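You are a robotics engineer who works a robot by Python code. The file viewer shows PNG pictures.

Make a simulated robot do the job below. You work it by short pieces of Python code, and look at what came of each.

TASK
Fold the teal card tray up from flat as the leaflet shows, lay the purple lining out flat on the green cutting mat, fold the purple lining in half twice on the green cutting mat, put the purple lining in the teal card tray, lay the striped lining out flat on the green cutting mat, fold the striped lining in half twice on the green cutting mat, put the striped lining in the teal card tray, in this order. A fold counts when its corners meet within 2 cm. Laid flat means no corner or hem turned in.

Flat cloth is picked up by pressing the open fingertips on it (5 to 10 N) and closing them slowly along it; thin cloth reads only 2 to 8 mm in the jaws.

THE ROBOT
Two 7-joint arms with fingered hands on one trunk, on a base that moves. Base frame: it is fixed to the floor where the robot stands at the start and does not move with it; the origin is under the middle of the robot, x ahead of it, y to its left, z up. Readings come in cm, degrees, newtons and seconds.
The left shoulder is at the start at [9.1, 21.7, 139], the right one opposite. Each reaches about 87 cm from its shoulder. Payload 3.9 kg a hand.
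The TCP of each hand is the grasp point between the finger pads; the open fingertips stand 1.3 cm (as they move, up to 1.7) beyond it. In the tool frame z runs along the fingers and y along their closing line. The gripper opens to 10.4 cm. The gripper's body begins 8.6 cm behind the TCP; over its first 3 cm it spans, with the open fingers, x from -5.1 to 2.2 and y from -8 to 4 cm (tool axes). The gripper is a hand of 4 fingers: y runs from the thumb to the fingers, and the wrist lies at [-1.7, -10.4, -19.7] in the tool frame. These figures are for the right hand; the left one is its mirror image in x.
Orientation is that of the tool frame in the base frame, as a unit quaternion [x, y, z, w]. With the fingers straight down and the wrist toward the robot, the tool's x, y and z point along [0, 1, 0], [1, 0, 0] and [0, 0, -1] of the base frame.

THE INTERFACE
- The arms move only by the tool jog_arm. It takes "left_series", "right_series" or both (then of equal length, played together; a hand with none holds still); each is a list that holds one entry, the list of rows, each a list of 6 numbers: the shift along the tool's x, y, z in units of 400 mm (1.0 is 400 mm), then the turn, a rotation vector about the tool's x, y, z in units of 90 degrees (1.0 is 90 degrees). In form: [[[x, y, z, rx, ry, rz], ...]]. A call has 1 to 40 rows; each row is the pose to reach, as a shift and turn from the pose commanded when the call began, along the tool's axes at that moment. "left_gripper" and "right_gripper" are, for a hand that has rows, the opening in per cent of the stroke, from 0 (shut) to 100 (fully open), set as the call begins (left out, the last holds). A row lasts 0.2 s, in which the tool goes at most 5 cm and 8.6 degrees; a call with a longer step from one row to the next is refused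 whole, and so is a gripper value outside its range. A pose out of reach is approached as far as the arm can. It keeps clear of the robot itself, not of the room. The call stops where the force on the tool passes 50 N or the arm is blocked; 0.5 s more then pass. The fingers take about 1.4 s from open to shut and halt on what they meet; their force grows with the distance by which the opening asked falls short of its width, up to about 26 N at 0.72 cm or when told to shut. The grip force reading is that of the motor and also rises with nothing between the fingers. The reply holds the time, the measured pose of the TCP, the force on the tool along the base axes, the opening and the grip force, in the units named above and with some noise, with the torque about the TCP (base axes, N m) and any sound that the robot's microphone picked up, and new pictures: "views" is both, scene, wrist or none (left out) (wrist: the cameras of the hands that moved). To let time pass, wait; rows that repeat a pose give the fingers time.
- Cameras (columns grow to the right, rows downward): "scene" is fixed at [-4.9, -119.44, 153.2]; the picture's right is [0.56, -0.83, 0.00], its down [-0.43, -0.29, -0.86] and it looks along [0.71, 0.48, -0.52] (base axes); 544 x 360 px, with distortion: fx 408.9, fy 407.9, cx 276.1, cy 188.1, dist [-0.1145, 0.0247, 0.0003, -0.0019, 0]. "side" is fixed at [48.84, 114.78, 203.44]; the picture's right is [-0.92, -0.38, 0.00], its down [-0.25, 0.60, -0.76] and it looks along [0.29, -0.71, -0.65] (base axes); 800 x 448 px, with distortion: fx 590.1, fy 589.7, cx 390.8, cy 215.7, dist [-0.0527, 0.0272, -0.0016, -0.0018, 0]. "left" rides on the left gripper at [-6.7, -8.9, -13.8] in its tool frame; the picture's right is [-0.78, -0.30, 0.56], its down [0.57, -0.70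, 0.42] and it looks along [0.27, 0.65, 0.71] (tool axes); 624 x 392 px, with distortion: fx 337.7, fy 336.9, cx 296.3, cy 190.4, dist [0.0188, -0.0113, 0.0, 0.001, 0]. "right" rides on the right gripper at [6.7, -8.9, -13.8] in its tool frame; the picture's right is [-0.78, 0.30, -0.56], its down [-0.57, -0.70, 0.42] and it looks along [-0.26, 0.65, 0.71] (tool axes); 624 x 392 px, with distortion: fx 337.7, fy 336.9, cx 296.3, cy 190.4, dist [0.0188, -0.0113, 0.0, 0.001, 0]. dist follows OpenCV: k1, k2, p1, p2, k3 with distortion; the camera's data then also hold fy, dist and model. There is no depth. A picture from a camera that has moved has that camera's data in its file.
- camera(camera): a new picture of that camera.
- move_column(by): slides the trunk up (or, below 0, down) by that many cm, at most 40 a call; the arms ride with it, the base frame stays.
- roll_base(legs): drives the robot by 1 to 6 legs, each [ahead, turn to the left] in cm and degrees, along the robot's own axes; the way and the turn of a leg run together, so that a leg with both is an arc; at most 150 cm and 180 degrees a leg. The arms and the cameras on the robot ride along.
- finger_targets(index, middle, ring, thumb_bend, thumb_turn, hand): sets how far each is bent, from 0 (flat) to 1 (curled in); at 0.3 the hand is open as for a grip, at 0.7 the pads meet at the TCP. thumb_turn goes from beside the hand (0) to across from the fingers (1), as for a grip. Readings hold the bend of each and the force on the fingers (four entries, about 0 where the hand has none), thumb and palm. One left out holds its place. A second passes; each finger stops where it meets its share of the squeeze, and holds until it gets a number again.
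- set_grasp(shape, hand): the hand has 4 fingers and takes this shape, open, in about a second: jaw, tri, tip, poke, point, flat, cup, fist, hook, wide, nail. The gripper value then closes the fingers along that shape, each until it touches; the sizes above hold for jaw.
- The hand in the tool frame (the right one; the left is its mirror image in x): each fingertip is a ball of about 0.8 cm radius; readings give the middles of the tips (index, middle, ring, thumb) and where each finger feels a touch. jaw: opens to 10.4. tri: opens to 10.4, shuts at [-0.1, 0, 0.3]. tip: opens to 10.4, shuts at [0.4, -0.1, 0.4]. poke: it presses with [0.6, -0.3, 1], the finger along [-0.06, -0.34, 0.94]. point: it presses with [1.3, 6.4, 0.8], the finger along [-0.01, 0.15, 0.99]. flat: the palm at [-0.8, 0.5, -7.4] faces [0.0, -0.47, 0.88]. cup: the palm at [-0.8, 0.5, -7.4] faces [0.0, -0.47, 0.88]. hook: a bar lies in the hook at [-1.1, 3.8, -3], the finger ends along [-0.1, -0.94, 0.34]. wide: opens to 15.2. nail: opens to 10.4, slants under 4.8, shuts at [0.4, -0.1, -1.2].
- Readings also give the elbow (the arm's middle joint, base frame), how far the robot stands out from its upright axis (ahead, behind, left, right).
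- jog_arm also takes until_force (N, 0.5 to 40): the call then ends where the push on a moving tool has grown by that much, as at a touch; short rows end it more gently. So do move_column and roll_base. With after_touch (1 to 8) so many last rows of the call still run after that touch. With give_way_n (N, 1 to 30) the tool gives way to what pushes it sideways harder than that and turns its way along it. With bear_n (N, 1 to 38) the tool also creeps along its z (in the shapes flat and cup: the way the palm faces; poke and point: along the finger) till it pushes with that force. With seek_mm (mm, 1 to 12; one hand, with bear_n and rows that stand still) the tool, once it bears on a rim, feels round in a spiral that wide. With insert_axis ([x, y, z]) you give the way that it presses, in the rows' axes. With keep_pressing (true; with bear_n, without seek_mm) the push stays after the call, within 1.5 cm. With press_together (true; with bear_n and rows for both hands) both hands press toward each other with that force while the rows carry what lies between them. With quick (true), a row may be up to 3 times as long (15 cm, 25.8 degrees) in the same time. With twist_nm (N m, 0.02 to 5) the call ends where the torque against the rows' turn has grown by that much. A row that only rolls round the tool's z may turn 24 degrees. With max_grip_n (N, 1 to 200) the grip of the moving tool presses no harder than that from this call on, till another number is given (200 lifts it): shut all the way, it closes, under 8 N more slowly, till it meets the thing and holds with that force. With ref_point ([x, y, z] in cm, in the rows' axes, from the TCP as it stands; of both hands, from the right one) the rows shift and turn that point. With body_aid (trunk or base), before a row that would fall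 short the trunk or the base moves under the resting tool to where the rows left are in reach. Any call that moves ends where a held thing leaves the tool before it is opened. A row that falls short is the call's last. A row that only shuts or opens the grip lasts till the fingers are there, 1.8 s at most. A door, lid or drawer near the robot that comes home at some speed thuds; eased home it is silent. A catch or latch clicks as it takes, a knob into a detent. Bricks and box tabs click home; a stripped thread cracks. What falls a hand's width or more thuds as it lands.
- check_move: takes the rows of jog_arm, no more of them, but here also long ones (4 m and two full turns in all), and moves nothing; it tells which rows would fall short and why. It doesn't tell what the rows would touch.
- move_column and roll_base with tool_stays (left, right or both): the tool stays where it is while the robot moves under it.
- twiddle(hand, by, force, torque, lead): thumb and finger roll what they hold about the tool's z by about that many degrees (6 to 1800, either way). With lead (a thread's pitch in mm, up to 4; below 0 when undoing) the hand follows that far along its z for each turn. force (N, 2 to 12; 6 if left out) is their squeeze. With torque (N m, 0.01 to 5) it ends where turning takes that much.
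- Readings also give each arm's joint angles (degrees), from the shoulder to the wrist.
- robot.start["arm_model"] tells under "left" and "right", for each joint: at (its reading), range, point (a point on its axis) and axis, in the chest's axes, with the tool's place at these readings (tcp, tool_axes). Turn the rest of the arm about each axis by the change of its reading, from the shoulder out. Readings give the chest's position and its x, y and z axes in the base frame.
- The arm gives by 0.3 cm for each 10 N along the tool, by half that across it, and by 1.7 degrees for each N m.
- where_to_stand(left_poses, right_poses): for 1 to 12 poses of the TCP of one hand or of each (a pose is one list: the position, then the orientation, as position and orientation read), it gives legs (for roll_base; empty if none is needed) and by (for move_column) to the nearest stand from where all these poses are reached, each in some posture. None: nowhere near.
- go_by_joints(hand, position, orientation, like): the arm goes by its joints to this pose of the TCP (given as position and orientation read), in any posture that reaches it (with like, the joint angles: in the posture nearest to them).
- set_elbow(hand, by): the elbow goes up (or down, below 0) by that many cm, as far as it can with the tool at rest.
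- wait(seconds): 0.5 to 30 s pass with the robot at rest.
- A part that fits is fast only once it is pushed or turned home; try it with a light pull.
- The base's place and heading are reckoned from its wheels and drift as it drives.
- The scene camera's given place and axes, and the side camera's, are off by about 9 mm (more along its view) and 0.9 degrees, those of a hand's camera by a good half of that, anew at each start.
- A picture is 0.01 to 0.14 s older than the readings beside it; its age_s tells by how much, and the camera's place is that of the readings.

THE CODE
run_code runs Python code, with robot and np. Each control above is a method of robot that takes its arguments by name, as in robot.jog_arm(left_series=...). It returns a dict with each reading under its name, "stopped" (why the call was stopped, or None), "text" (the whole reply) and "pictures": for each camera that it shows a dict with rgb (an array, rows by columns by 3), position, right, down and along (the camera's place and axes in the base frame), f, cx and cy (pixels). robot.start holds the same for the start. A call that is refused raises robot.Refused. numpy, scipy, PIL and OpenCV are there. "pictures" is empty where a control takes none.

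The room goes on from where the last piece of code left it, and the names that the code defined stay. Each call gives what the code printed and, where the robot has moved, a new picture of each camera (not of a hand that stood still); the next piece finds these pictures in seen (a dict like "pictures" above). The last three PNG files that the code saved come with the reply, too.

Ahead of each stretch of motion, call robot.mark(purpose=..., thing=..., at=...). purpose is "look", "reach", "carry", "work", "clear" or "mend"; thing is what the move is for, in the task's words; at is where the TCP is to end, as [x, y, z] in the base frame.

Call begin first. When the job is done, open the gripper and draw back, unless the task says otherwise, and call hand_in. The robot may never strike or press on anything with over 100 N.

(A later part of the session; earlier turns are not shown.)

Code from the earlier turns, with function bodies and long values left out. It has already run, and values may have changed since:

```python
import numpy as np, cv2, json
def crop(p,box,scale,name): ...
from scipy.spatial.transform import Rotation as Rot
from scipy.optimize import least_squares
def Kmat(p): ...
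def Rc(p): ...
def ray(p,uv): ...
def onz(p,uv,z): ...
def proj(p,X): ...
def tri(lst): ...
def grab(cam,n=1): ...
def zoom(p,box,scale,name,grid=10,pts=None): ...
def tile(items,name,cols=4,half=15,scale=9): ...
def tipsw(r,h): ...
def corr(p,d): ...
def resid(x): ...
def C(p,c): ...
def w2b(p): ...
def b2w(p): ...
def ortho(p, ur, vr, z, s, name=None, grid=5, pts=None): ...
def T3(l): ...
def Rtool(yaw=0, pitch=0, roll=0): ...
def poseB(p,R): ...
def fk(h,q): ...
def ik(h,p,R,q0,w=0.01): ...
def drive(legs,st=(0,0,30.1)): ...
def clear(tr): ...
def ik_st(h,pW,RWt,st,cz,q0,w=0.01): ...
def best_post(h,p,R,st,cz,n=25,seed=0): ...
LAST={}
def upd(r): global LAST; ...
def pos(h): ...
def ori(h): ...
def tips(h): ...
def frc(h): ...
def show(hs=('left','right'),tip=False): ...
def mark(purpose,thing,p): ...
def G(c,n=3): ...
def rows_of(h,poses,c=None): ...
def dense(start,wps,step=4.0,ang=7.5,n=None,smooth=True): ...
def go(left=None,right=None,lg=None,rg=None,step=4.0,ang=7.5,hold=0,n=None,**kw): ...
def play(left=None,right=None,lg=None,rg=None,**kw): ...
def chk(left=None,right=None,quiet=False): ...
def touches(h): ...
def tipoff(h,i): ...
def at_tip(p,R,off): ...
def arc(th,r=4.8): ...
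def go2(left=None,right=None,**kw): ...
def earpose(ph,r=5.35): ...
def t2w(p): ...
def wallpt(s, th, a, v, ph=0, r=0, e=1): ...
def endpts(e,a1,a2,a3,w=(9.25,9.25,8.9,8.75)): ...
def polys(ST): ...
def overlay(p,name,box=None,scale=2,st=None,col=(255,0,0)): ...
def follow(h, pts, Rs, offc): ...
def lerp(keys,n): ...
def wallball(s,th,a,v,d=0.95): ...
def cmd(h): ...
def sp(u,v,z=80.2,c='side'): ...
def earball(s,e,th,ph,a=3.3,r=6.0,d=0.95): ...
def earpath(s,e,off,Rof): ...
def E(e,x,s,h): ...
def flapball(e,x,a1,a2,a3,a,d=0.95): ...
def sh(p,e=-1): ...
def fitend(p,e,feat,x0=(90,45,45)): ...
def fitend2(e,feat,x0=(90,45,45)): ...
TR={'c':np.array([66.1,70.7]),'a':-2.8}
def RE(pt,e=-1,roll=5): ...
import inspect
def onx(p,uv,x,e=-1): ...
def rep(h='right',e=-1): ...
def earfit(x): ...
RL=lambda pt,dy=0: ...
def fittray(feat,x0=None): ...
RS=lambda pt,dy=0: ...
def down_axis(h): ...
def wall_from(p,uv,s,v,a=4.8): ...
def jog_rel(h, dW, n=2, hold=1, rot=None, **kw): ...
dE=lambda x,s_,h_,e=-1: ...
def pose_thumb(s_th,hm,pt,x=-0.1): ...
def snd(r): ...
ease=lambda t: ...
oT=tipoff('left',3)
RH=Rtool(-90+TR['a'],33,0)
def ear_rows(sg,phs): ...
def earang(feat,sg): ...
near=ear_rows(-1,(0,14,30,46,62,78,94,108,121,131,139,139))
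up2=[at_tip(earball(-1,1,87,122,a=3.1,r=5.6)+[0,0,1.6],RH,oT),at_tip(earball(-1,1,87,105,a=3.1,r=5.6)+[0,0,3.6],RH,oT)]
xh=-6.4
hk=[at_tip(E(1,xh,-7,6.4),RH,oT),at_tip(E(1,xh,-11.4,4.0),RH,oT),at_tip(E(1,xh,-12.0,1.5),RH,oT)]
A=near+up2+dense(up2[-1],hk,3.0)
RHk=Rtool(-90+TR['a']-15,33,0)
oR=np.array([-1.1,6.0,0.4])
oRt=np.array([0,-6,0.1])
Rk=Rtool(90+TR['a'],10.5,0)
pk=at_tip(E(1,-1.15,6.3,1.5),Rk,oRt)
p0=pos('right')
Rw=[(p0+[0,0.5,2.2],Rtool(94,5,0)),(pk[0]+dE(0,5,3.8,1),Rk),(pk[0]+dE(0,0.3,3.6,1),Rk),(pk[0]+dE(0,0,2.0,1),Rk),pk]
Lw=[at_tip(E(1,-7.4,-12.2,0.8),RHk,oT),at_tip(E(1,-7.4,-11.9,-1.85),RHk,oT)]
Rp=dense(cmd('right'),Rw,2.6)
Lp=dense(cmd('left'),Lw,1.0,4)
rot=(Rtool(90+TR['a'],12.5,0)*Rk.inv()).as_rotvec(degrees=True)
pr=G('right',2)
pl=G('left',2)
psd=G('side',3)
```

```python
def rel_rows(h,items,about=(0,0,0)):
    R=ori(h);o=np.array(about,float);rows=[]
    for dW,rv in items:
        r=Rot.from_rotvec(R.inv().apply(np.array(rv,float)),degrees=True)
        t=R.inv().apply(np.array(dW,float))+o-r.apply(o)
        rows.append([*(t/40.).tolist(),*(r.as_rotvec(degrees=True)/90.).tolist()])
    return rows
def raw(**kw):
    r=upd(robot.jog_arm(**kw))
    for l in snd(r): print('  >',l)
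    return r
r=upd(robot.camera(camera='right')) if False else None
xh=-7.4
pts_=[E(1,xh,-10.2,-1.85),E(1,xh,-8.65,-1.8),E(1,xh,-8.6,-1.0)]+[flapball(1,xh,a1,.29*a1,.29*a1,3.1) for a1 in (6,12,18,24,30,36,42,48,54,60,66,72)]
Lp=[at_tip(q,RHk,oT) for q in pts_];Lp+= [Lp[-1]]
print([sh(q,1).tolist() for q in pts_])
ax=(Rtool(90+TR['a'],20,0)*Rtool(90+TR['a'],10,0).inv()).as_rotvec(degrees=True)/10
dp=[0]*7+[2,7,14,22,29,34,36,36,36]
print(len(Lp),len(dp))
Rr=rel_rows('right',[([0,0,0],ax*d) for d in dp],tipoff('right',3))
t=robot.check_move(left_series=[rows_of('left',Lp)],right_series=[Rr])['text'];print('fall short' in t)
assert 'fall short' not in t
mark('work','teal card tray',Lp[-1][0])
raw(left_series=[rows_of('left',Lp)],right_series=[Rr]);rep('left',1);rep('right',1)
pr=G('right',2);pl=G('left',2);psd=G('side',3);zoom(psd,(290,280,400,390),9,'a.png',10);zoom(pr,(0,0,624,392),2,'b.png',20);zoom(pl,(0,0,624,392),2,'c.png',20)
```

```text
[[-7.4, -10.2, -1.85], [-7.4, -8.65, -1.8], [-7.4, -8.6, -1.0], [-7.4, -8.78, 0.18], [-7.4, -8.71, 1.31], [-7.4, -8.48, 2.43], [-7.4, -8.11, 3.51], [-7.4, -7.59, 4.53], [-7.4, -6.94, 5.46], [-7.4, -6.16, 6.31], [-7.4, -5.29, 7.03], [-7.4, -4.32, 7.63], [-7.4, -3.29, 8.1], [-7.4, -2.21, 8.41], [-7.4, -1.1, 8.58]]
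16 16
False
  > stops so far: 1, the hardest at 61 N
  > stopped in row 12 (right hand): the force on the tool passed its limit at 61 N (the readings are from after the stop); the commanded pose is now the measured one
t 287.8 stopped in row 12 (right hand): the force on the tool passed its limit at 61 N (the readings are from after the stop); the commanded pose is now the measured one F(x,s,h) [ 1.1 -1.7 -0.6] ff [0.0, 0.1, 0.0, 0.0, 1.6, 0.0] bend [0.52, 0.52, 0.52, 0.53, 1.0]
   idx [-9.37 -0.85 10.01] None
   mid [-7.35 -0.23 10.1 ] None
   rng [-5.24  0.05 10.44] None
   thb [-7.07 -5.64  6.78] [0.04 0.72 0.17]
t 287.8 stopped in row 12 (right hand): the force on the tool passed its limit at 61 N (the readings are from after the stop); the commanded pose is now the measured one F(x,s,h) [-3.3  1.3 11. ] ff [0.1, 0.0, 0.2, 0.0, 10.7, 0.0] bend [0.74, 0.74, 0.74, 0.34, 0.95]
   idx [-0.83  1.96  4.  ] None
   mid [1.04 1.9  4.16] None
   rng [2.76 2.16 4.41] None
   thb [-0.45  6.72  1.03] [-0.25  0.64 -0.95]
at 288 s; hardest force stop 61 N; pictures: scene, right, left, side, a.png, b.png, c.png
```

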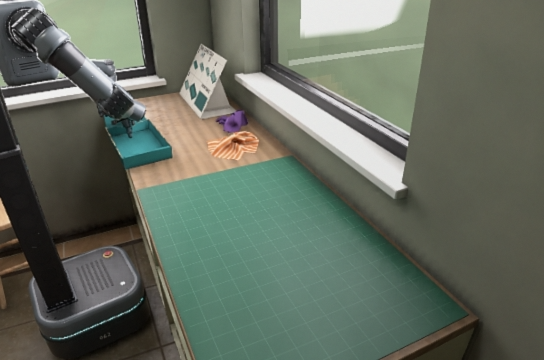

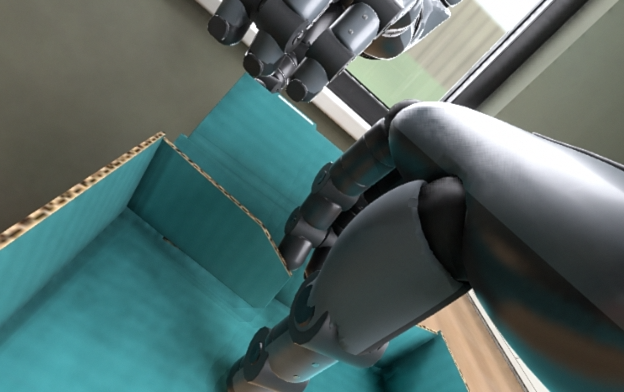

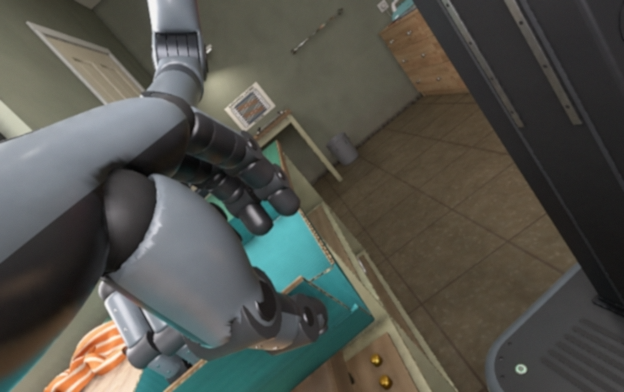

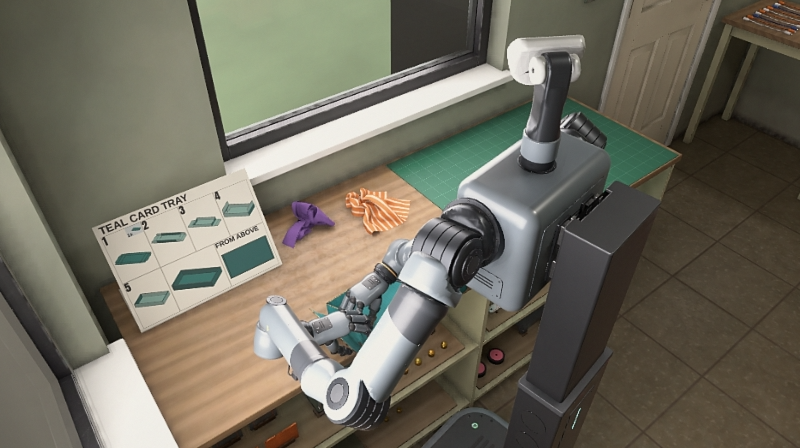

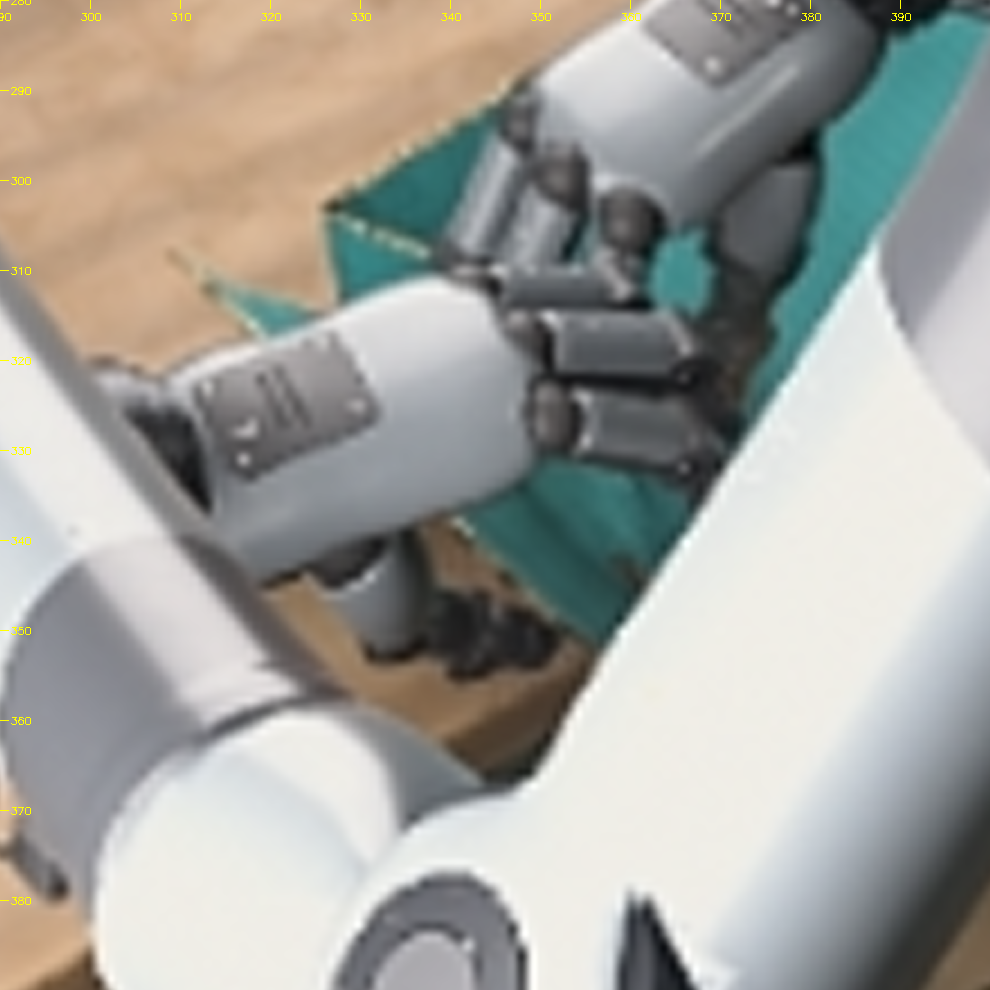

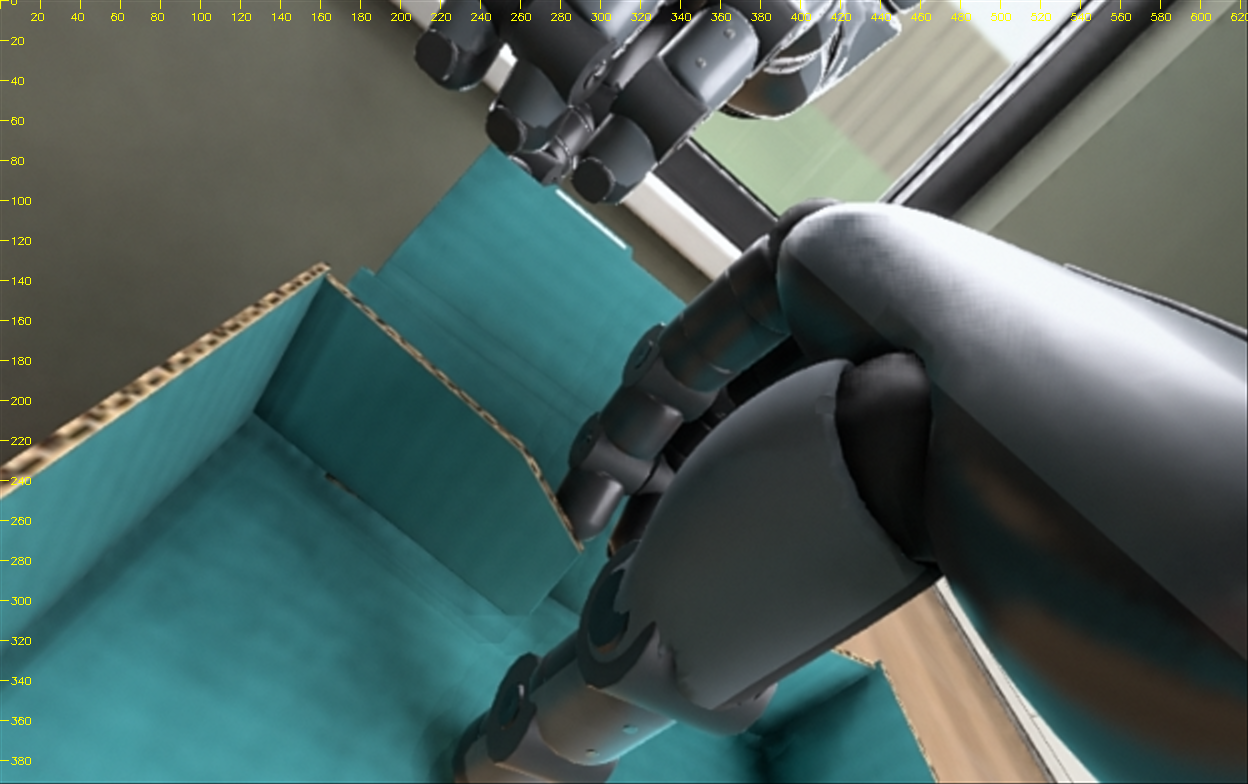

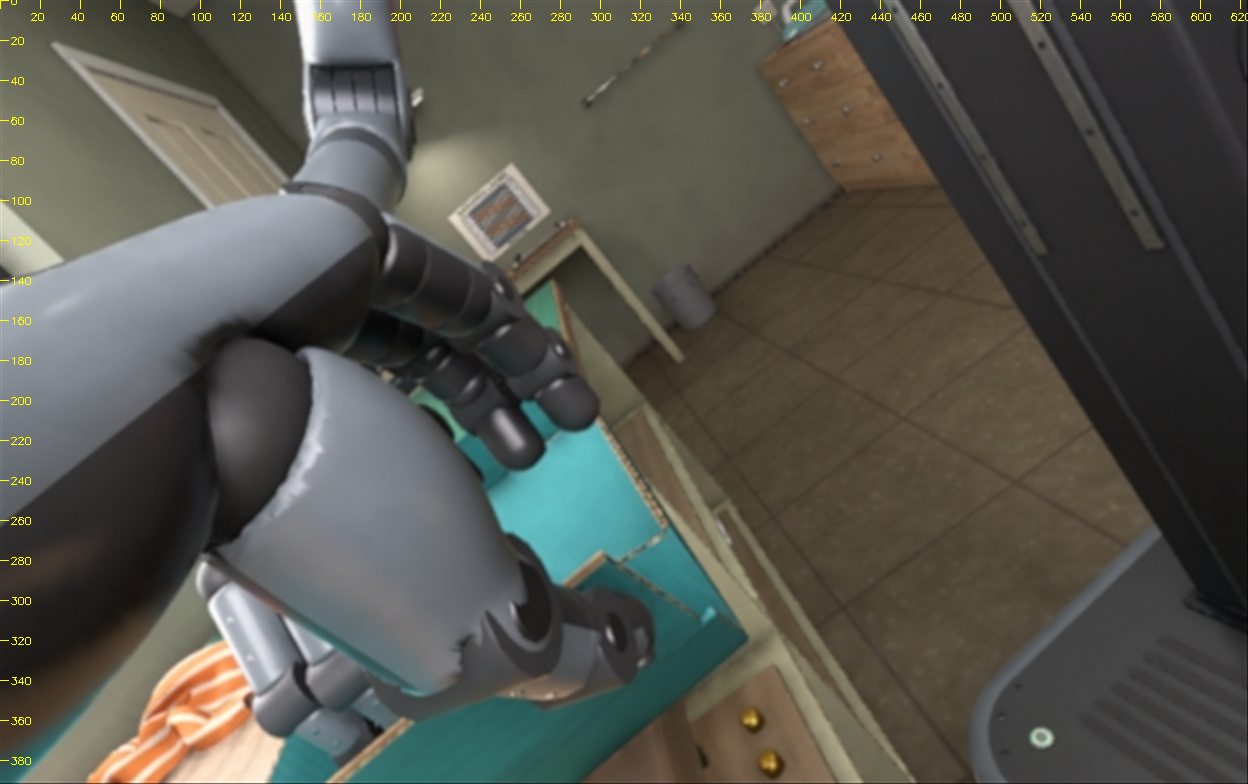

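```python
oM=tipoff('left',1)
RLe=lambda pt,roll=4: RE(pt,1,roll)
print([sh(RLe(27).apply(o)+E(1,0,0,0),1).tolist() for o in LAST['left_fingertips']])
push=[at_tip(flapball(1,xh,a1,.29*a1,.29*a1,3.1),RHk,oT) for a1 in (52,58,63,67,67)]
loop=[at_tip(E(1,-7.0,0.2,11.2),RHk,oM),at_tip(E(1,-5.8,-3.4,10.6),RHk,oM),at_tip(E(1,-3.8,-6.6,10.0),Rtool(-90+TR['a']-10,31,-1),oM),at_tip(E(1,-1.6,-9.0,8.6),Rtool(-90+TR['a']-4,29,-3),oM),
      at_tip(E(1,-0.2,-9.8,6.6),RLe(27),oM),at_tip(E(1,0,-9.2,5.1),RLe(27),oM)]
Lp=push+loop;Lp+=[Lp[-1]]*3
hop=[([0,0,0],[0,0,0])]*8+[([0,0,1.4],[0,0,0]),(dE(0,0.8,2.6,1),[0,0,0]),(dE(-0.1,3.6,2.8,1),[0,0,0]),(dE(-0.2,6.6,2.4,1),[0,0,0]),(dE(-0.3,8.3,1.4,1),[0,0,0]),(dE(-0.3,8.5,0.5,1),[0,0,0])]
Rr=rel_rows('right',hop);print(len(Lp),len(Rr))
t=robot.check_move(left_series=[rows_of('left',Lp)],right_series=[Rr])['text'];assert 'fall short' not in t,t
mark('work','teal card tray',Lp[-1][0])
raw(left_series=[rows_of('left',Lp)],right_series=[Rr]);rep('left',1);rep('right',1)
pr=G('right',2);pl=G('left',2);psd=G('side',3);zoom(psd,(290,280,400,390),9,'a.png',10);zoom(pr,(0,0,624,392),2,'b.png',20);zoom(pl,(0,0,624,392),2,'c.png',20)
```

```text
[[-1.05, 2.89, 1.09], [1.06, 3.05, 1.04], [3.2, 2.89, 1.29], [-0.03, -2.61, -1.62]]
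14 14
  > stops so far: 1, the hardest at 61 N
t 291.2 None F(x,s,h) [ 0.8  0.3 -0.4] ff [0.0, 0.0, 0.0, 0.0, 0.0, 0.0] bend [0.52, 0.52, 0.52, 0.51, 1.0]
   idx [-2.25 -9.25  5.09] None
   mid [-0.16 -9.11  4.94] None
   rng [ 1.99 -9.23  5.28] None
   thb [ -1.2  -14.89   2.26] None
t 291.2 None F(x,s,h) [-0.6  0.5  2.6] ff [0.1, 0.1, 0.1, 0.0, 2.3, 0.1] bend [0.74, 0.74, 0.74, 0.35, 0.97]
   idx [-1.43 10.45  4.17] None
   mid [ 0.45 10.39  4.35] None
   rng [ 2.16 10.64  4.6 ] None
   thb [-0.65 15.11  1.16] [-0.34  0.51 -0.93]
at 291 s; pictures: scene, right, left, side, a.png, b.png, c.png
```

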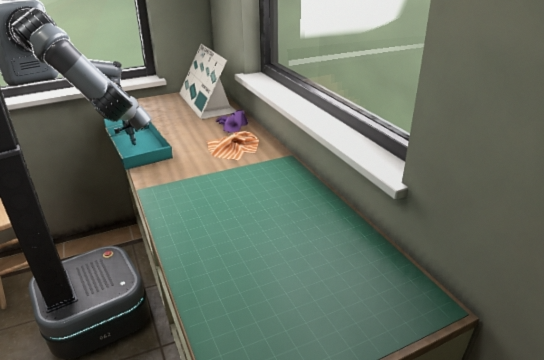

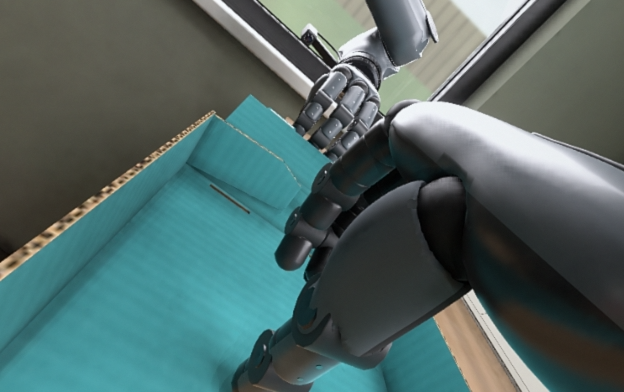

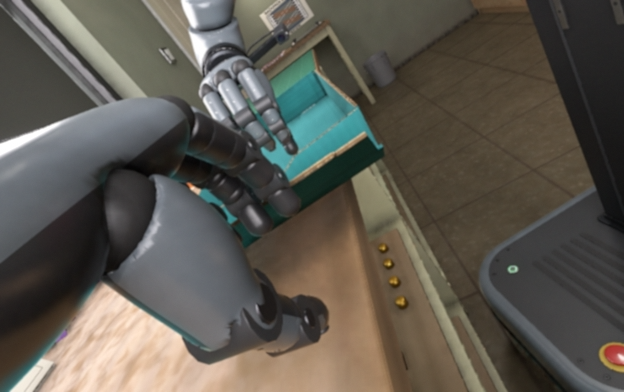

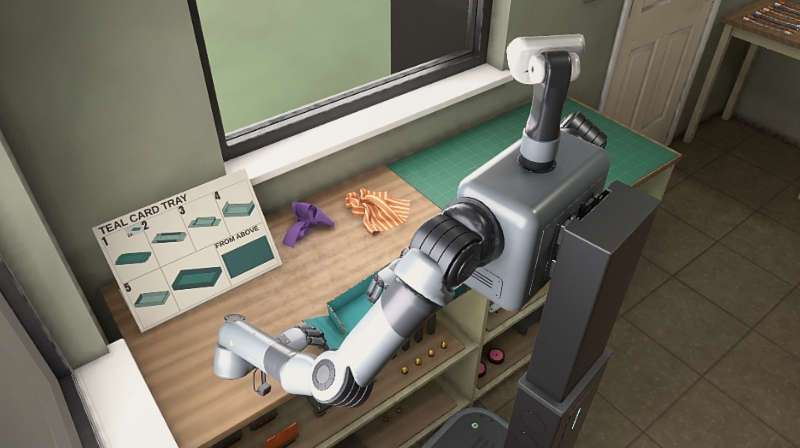

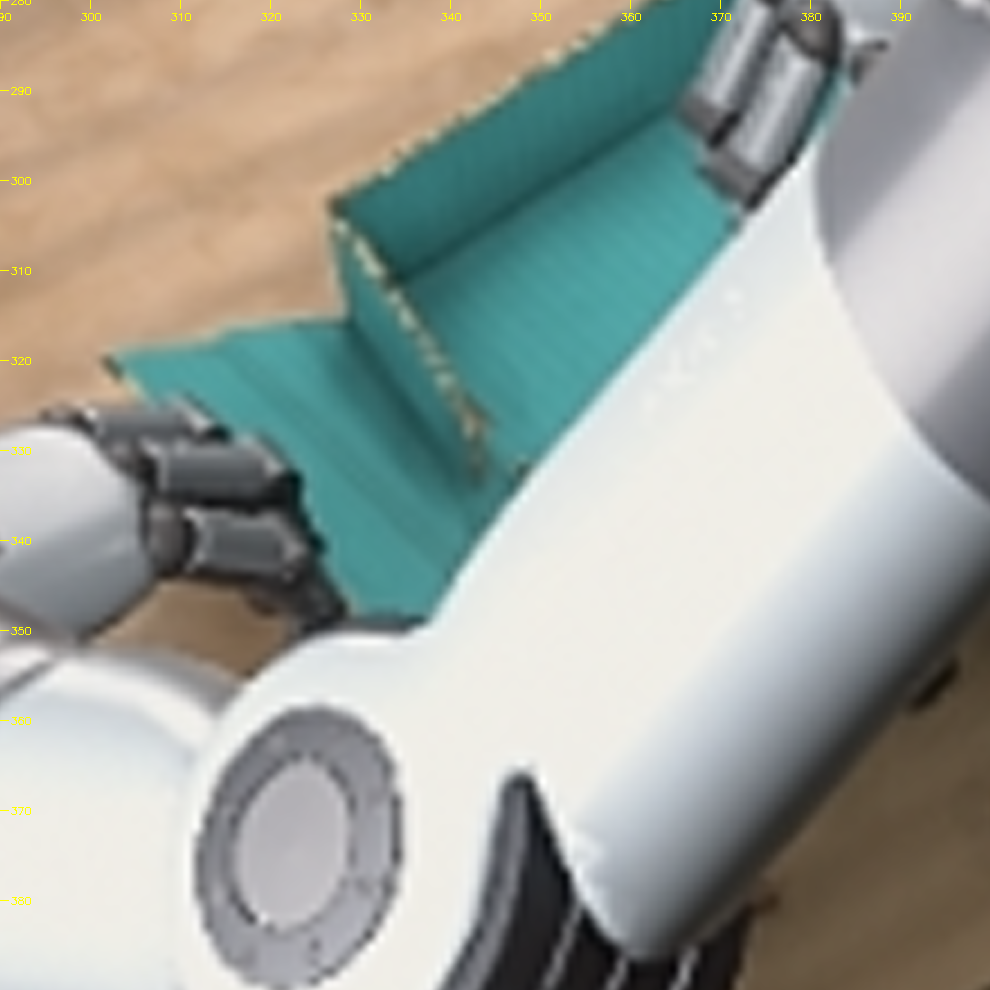

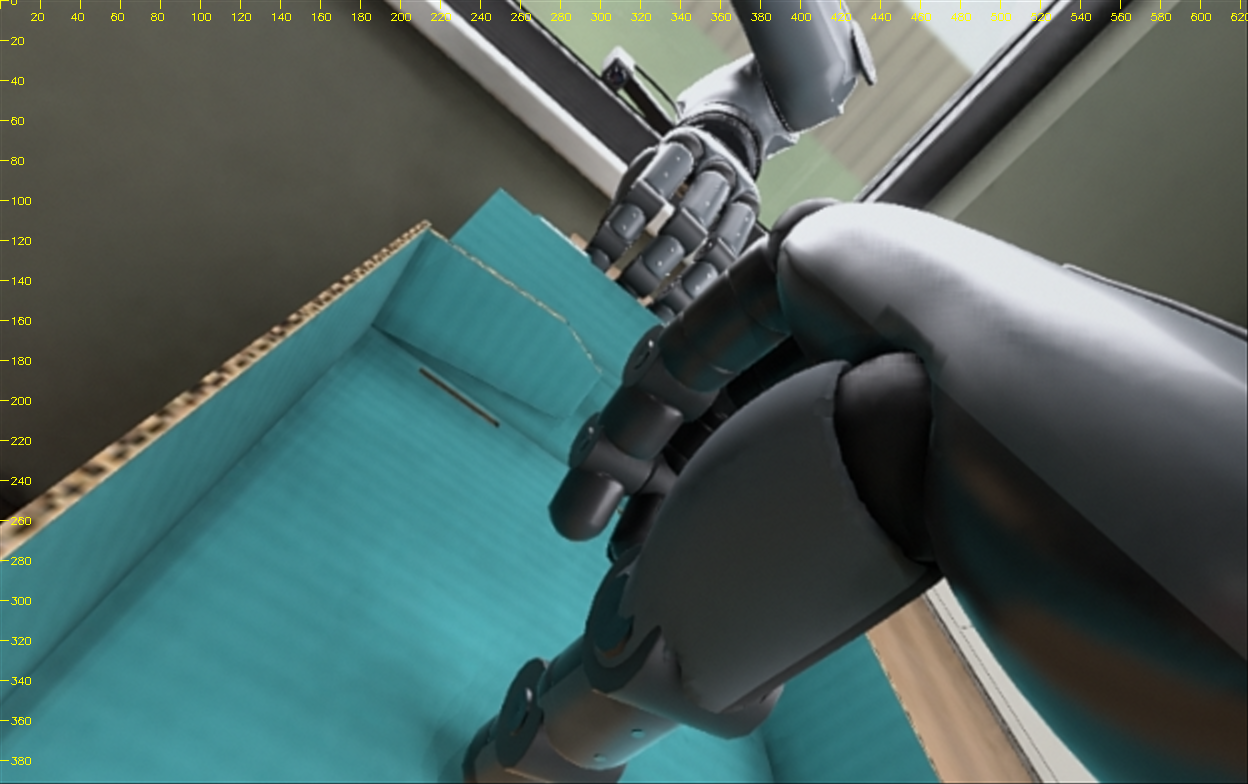

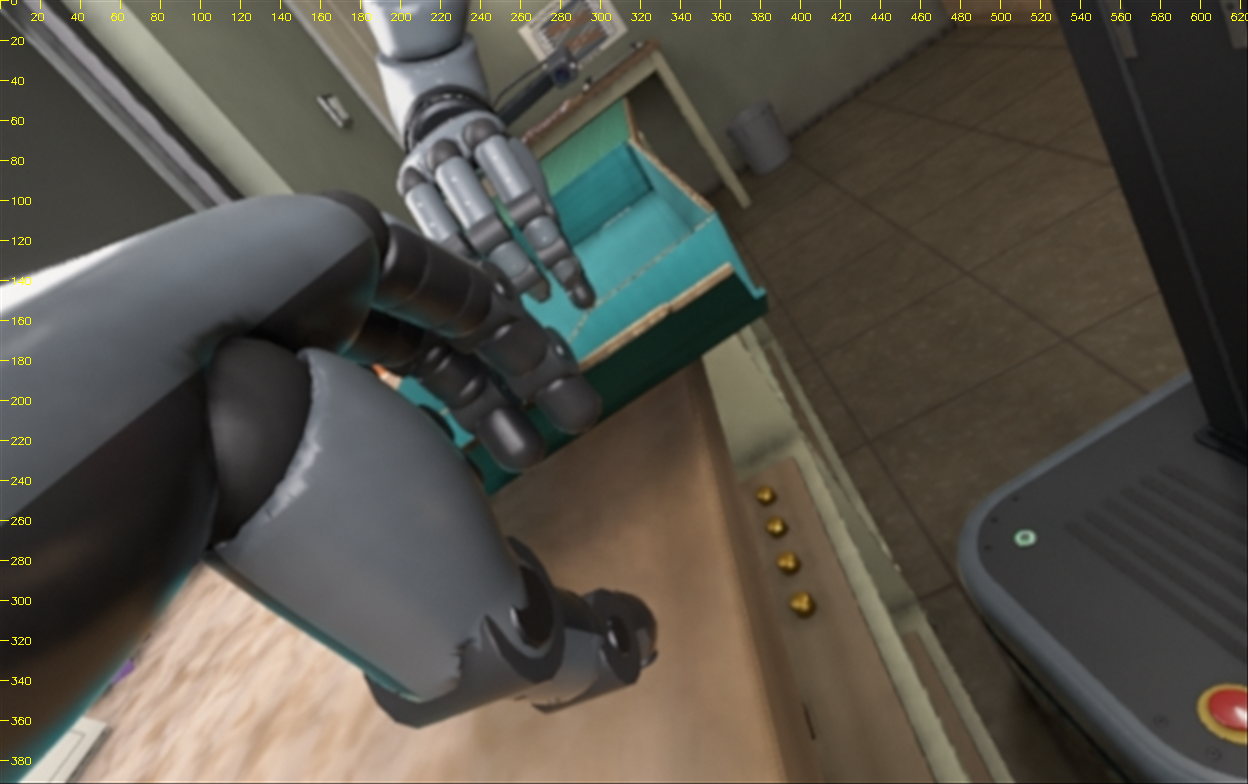

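```python
mark('work','teal card tray',pos('right')+[0,0,-0.3])
jog_rel('right',[0,0,-0.35],1,3,bear_n=18,insert_axis=down_axis('right'),keep_pressing=True);rep('right',1)
pr=G('right',2);pl=G('left',2);psd=G('side',3);zoom(pr,(150,70,350,250),6,'b.png',10);zoom(pl,(260,50,420,250),6,'c.png',10)
```

```text
> stops so far: 1, the hardest at 61 N
t 292.2 None F(x,s,h) [-2.   2.4 18.9] ff [0.0, 0.0, 0.0, 0.1, 18.3, 0.0] bend [0.74, 0.74, 0.74, 0.34, 0.97]
   idx [-1.38 10.61  3.99] None
   mid [ 0.49 10.55  4.17] None
   rng [ 2.2  10.81  4.43] None
   thb [-0.71 15.15  1.09] [-0.4   0.43 -0.88]
at 292 s; pictures: scene, side, b.png, c.png
```

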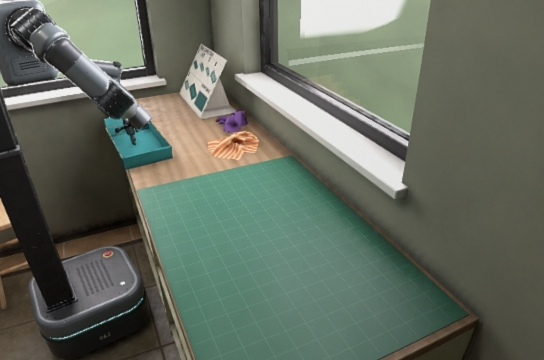

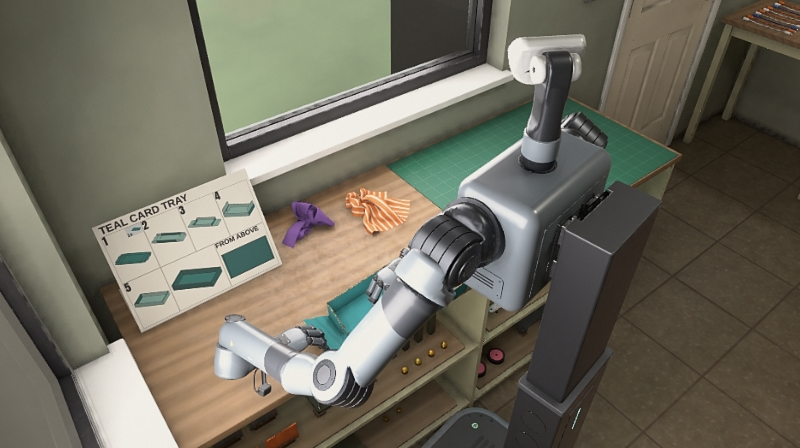

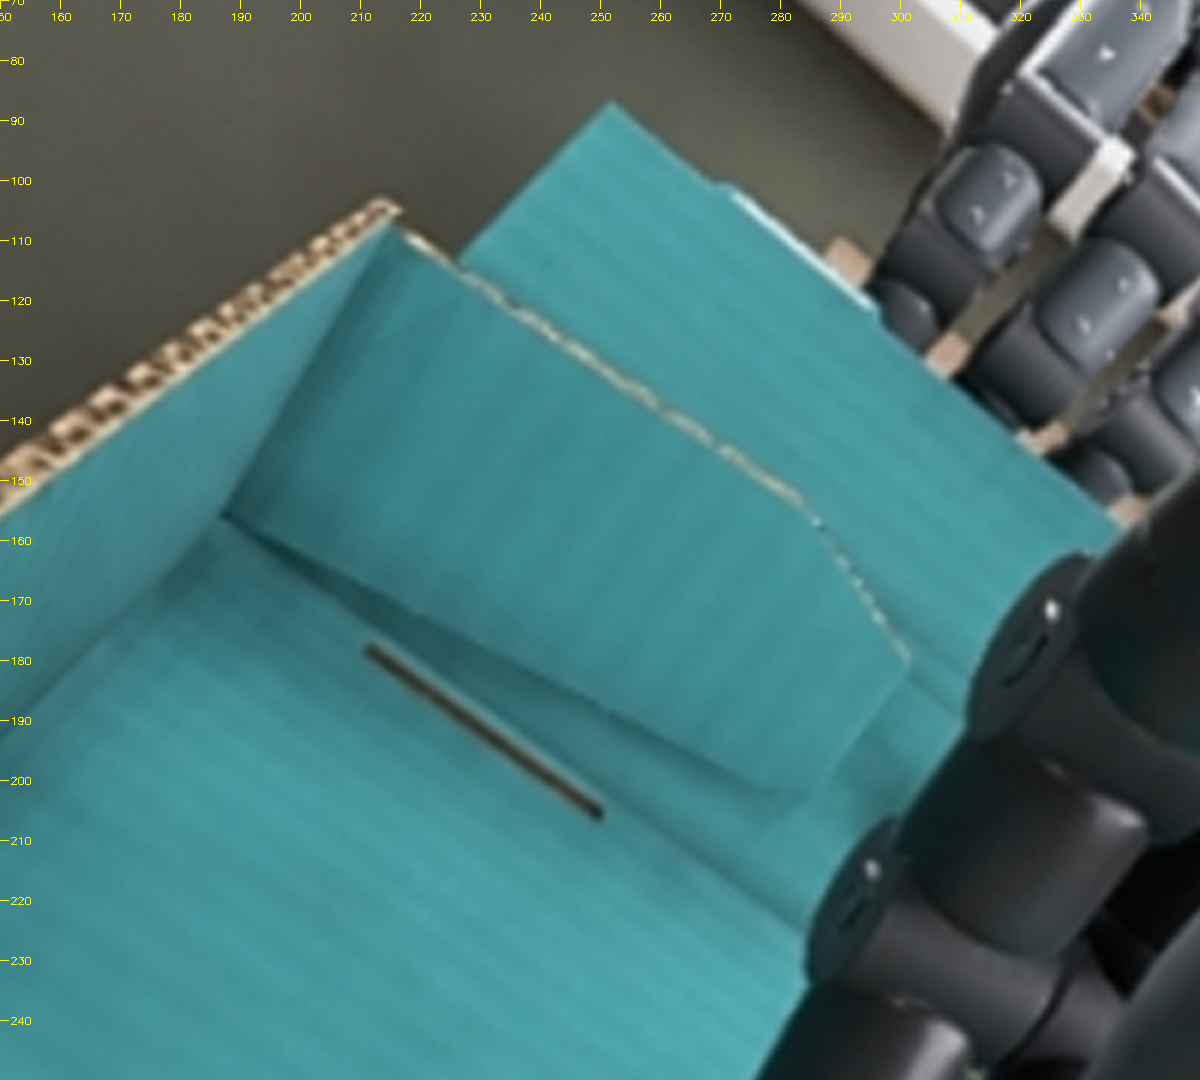

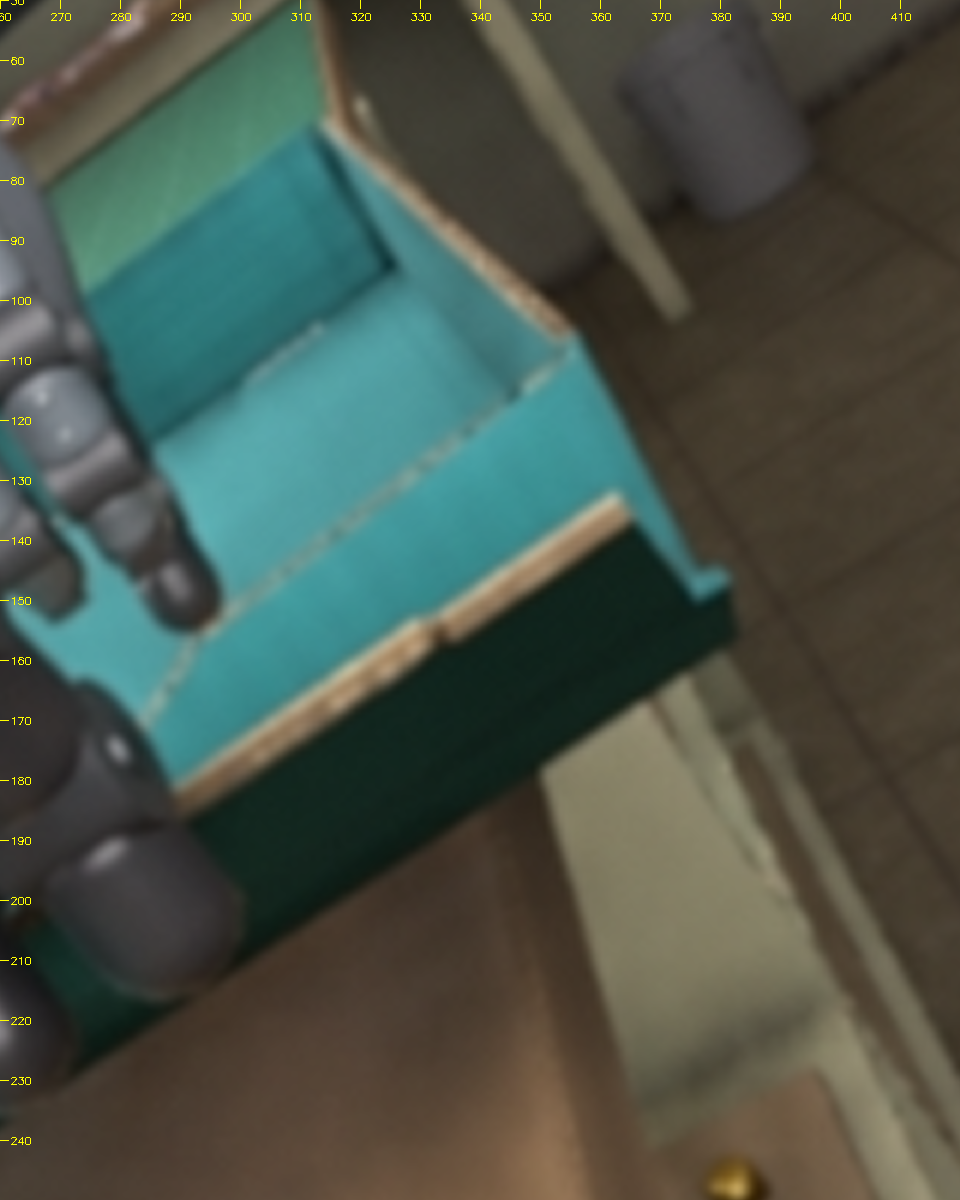

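```python
feat=[(pr,(-6.5,16.6,.15),(211,178),.4),(pr,(-3.1,16.6,.15),(250,206),.4),(pl,(-9.05,-16.5,.15),(326,94.5),.5),(pl,(-9.5,16.9,4.8),(355,105.5),.5),(pr,(-9.5,16.9,4.8),(214.5,104),.4),(psd,(9.5,16.9,4.8),(327.3,303),1)]
x,r=fittray(feat);print(x,r)
TR['c']=np.array(x[:2]);TR['a']=x[2]
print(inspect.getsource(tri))
t=tri([pr,pl],[(251.7,86.7),(363.5,134)]);print(t, sh(b2w(t[0]),1))
print('far edge',onx(psd,(301.5,319.5),8.7,1),'rim near',onx(pl,(381.5,146),-9.2,1))
rep('left',1)
```

```text
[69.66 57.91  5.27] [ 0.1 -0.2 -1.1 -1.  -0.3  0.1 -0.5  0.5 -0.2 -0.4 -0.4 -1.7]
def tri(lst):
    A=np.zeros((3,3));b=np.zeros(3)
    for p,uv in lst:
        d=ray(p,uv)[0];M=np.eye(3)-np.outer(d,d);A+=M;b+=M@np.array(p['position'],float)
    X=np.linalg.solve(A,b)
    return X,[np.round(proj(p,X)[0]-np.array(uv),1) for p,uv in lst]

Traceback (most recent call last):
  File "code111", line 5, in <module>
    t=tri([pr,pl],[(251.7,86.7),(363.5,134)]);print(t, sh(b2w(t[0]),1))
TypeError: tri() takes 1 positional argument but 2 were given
at 292 s; pictures: none, as the robot has not moved
```

```python
t=tri([(pr,(251.7,86.7)),(pl,(363.5,134))]);print(t[1], sh(b2w(t[0]),1))
print('far edge',onx(psd,(301.5,319.5),8.7,1),'rim near',onx(pl,(381.5,146),-9.2,1))
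rep('left',1)
```

```text
[array([-0.4, -0.5]), array([-0.8,  0.7])] [-8.4  -8.44  5.68]
far edge [ 8.7  -8.23  5.16] rim near [-9.2  -5.08  3.  ]
t 292.2 None F(x,s,h) [ 0.5 -0.2 -0.2] ff [0.0, 0.0, 0.0, 0.0, 0.0, 0.1] bend [0.52, 0.52, 0.52, 0.51, 1.0]
   idx [-2.77 -9.58  5.1 ] None
   mid [-0.68 -9.42  4.95] None
   rng [ 1.48 -9.52  5.3 ] None
   thb [ -1.66 -15.2    2.27] None
at 292 s; pictures: none, as the robot has not moved
```

```python
path=[(-9.4,4.1,27),(-8.7,4.5,27),(-7.9,5.4,27),(-6.9,6.1,27),(-5.8,6.65,27),(-4.7,7.1,27),(-3.6,7.4,27),(-2.5,7.65,27),(-1.5,7.75,27),(-0.5,7.7,27),(0.4,7.55,27),(1.2,7.25,27),(1.9,6.9,27)]
Lp=[at_tip(E(1,0.6,s_,h_),RLe(pt),oM) for s_,h_,pt in path]
assert chk(Lp,None,True)
mark('work','teal card tray',Lp[-1][0])
play(left=Lp);rep('left',1);rep('right',1)
pr=G('right',2);pl=G('left',2);psd=G('side',3);zoom(pr,(150,50,400,270),5,'b.png',10);zoom(pl,(0,0,624,392),2,'c.png',20);zoom(psd,(290,280,400,390),9,'a.png',10)
```

```text
> stops so far: 1, the hardest at 61 N
t 295.2 None F(x,s,h) [-0.7 -6.3  4.4] ff [4.6, 2.3, 0.0, 0.0, 0.0, 0.1] bend [0.54, 0.54, 0.52, 0.51, 1.0]
   idx [-1.27  1.22  7.4 ] [ 0.36  0.49 -0.62]
   mid [0.74 1.23 7.38] [ 0.45  0.45 -0.85]
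   rng [2.8  1.36 7.56] None
   thb [-0.41 -4.23  4.62] None
t 295.2 None F(x,s,h) [-2.8  1.6 19. ] ff [0.1, 0.0, 0.1, 0.0, 18.9, 0.0] bend [0.74, 0.74, 0.74, 0.34, 0.97]
   idx [-1.91 10.13  4.01] None
   mid [-0.03 10.08  4.19] None
   rng [ 1.67 10.35  4.46] None
   thb [-1.17 14.8   1.  ] [-0.4   0.46 -0.88]
at 295 s; pictures: scene, left, side, b.png, c.png, a.png
```

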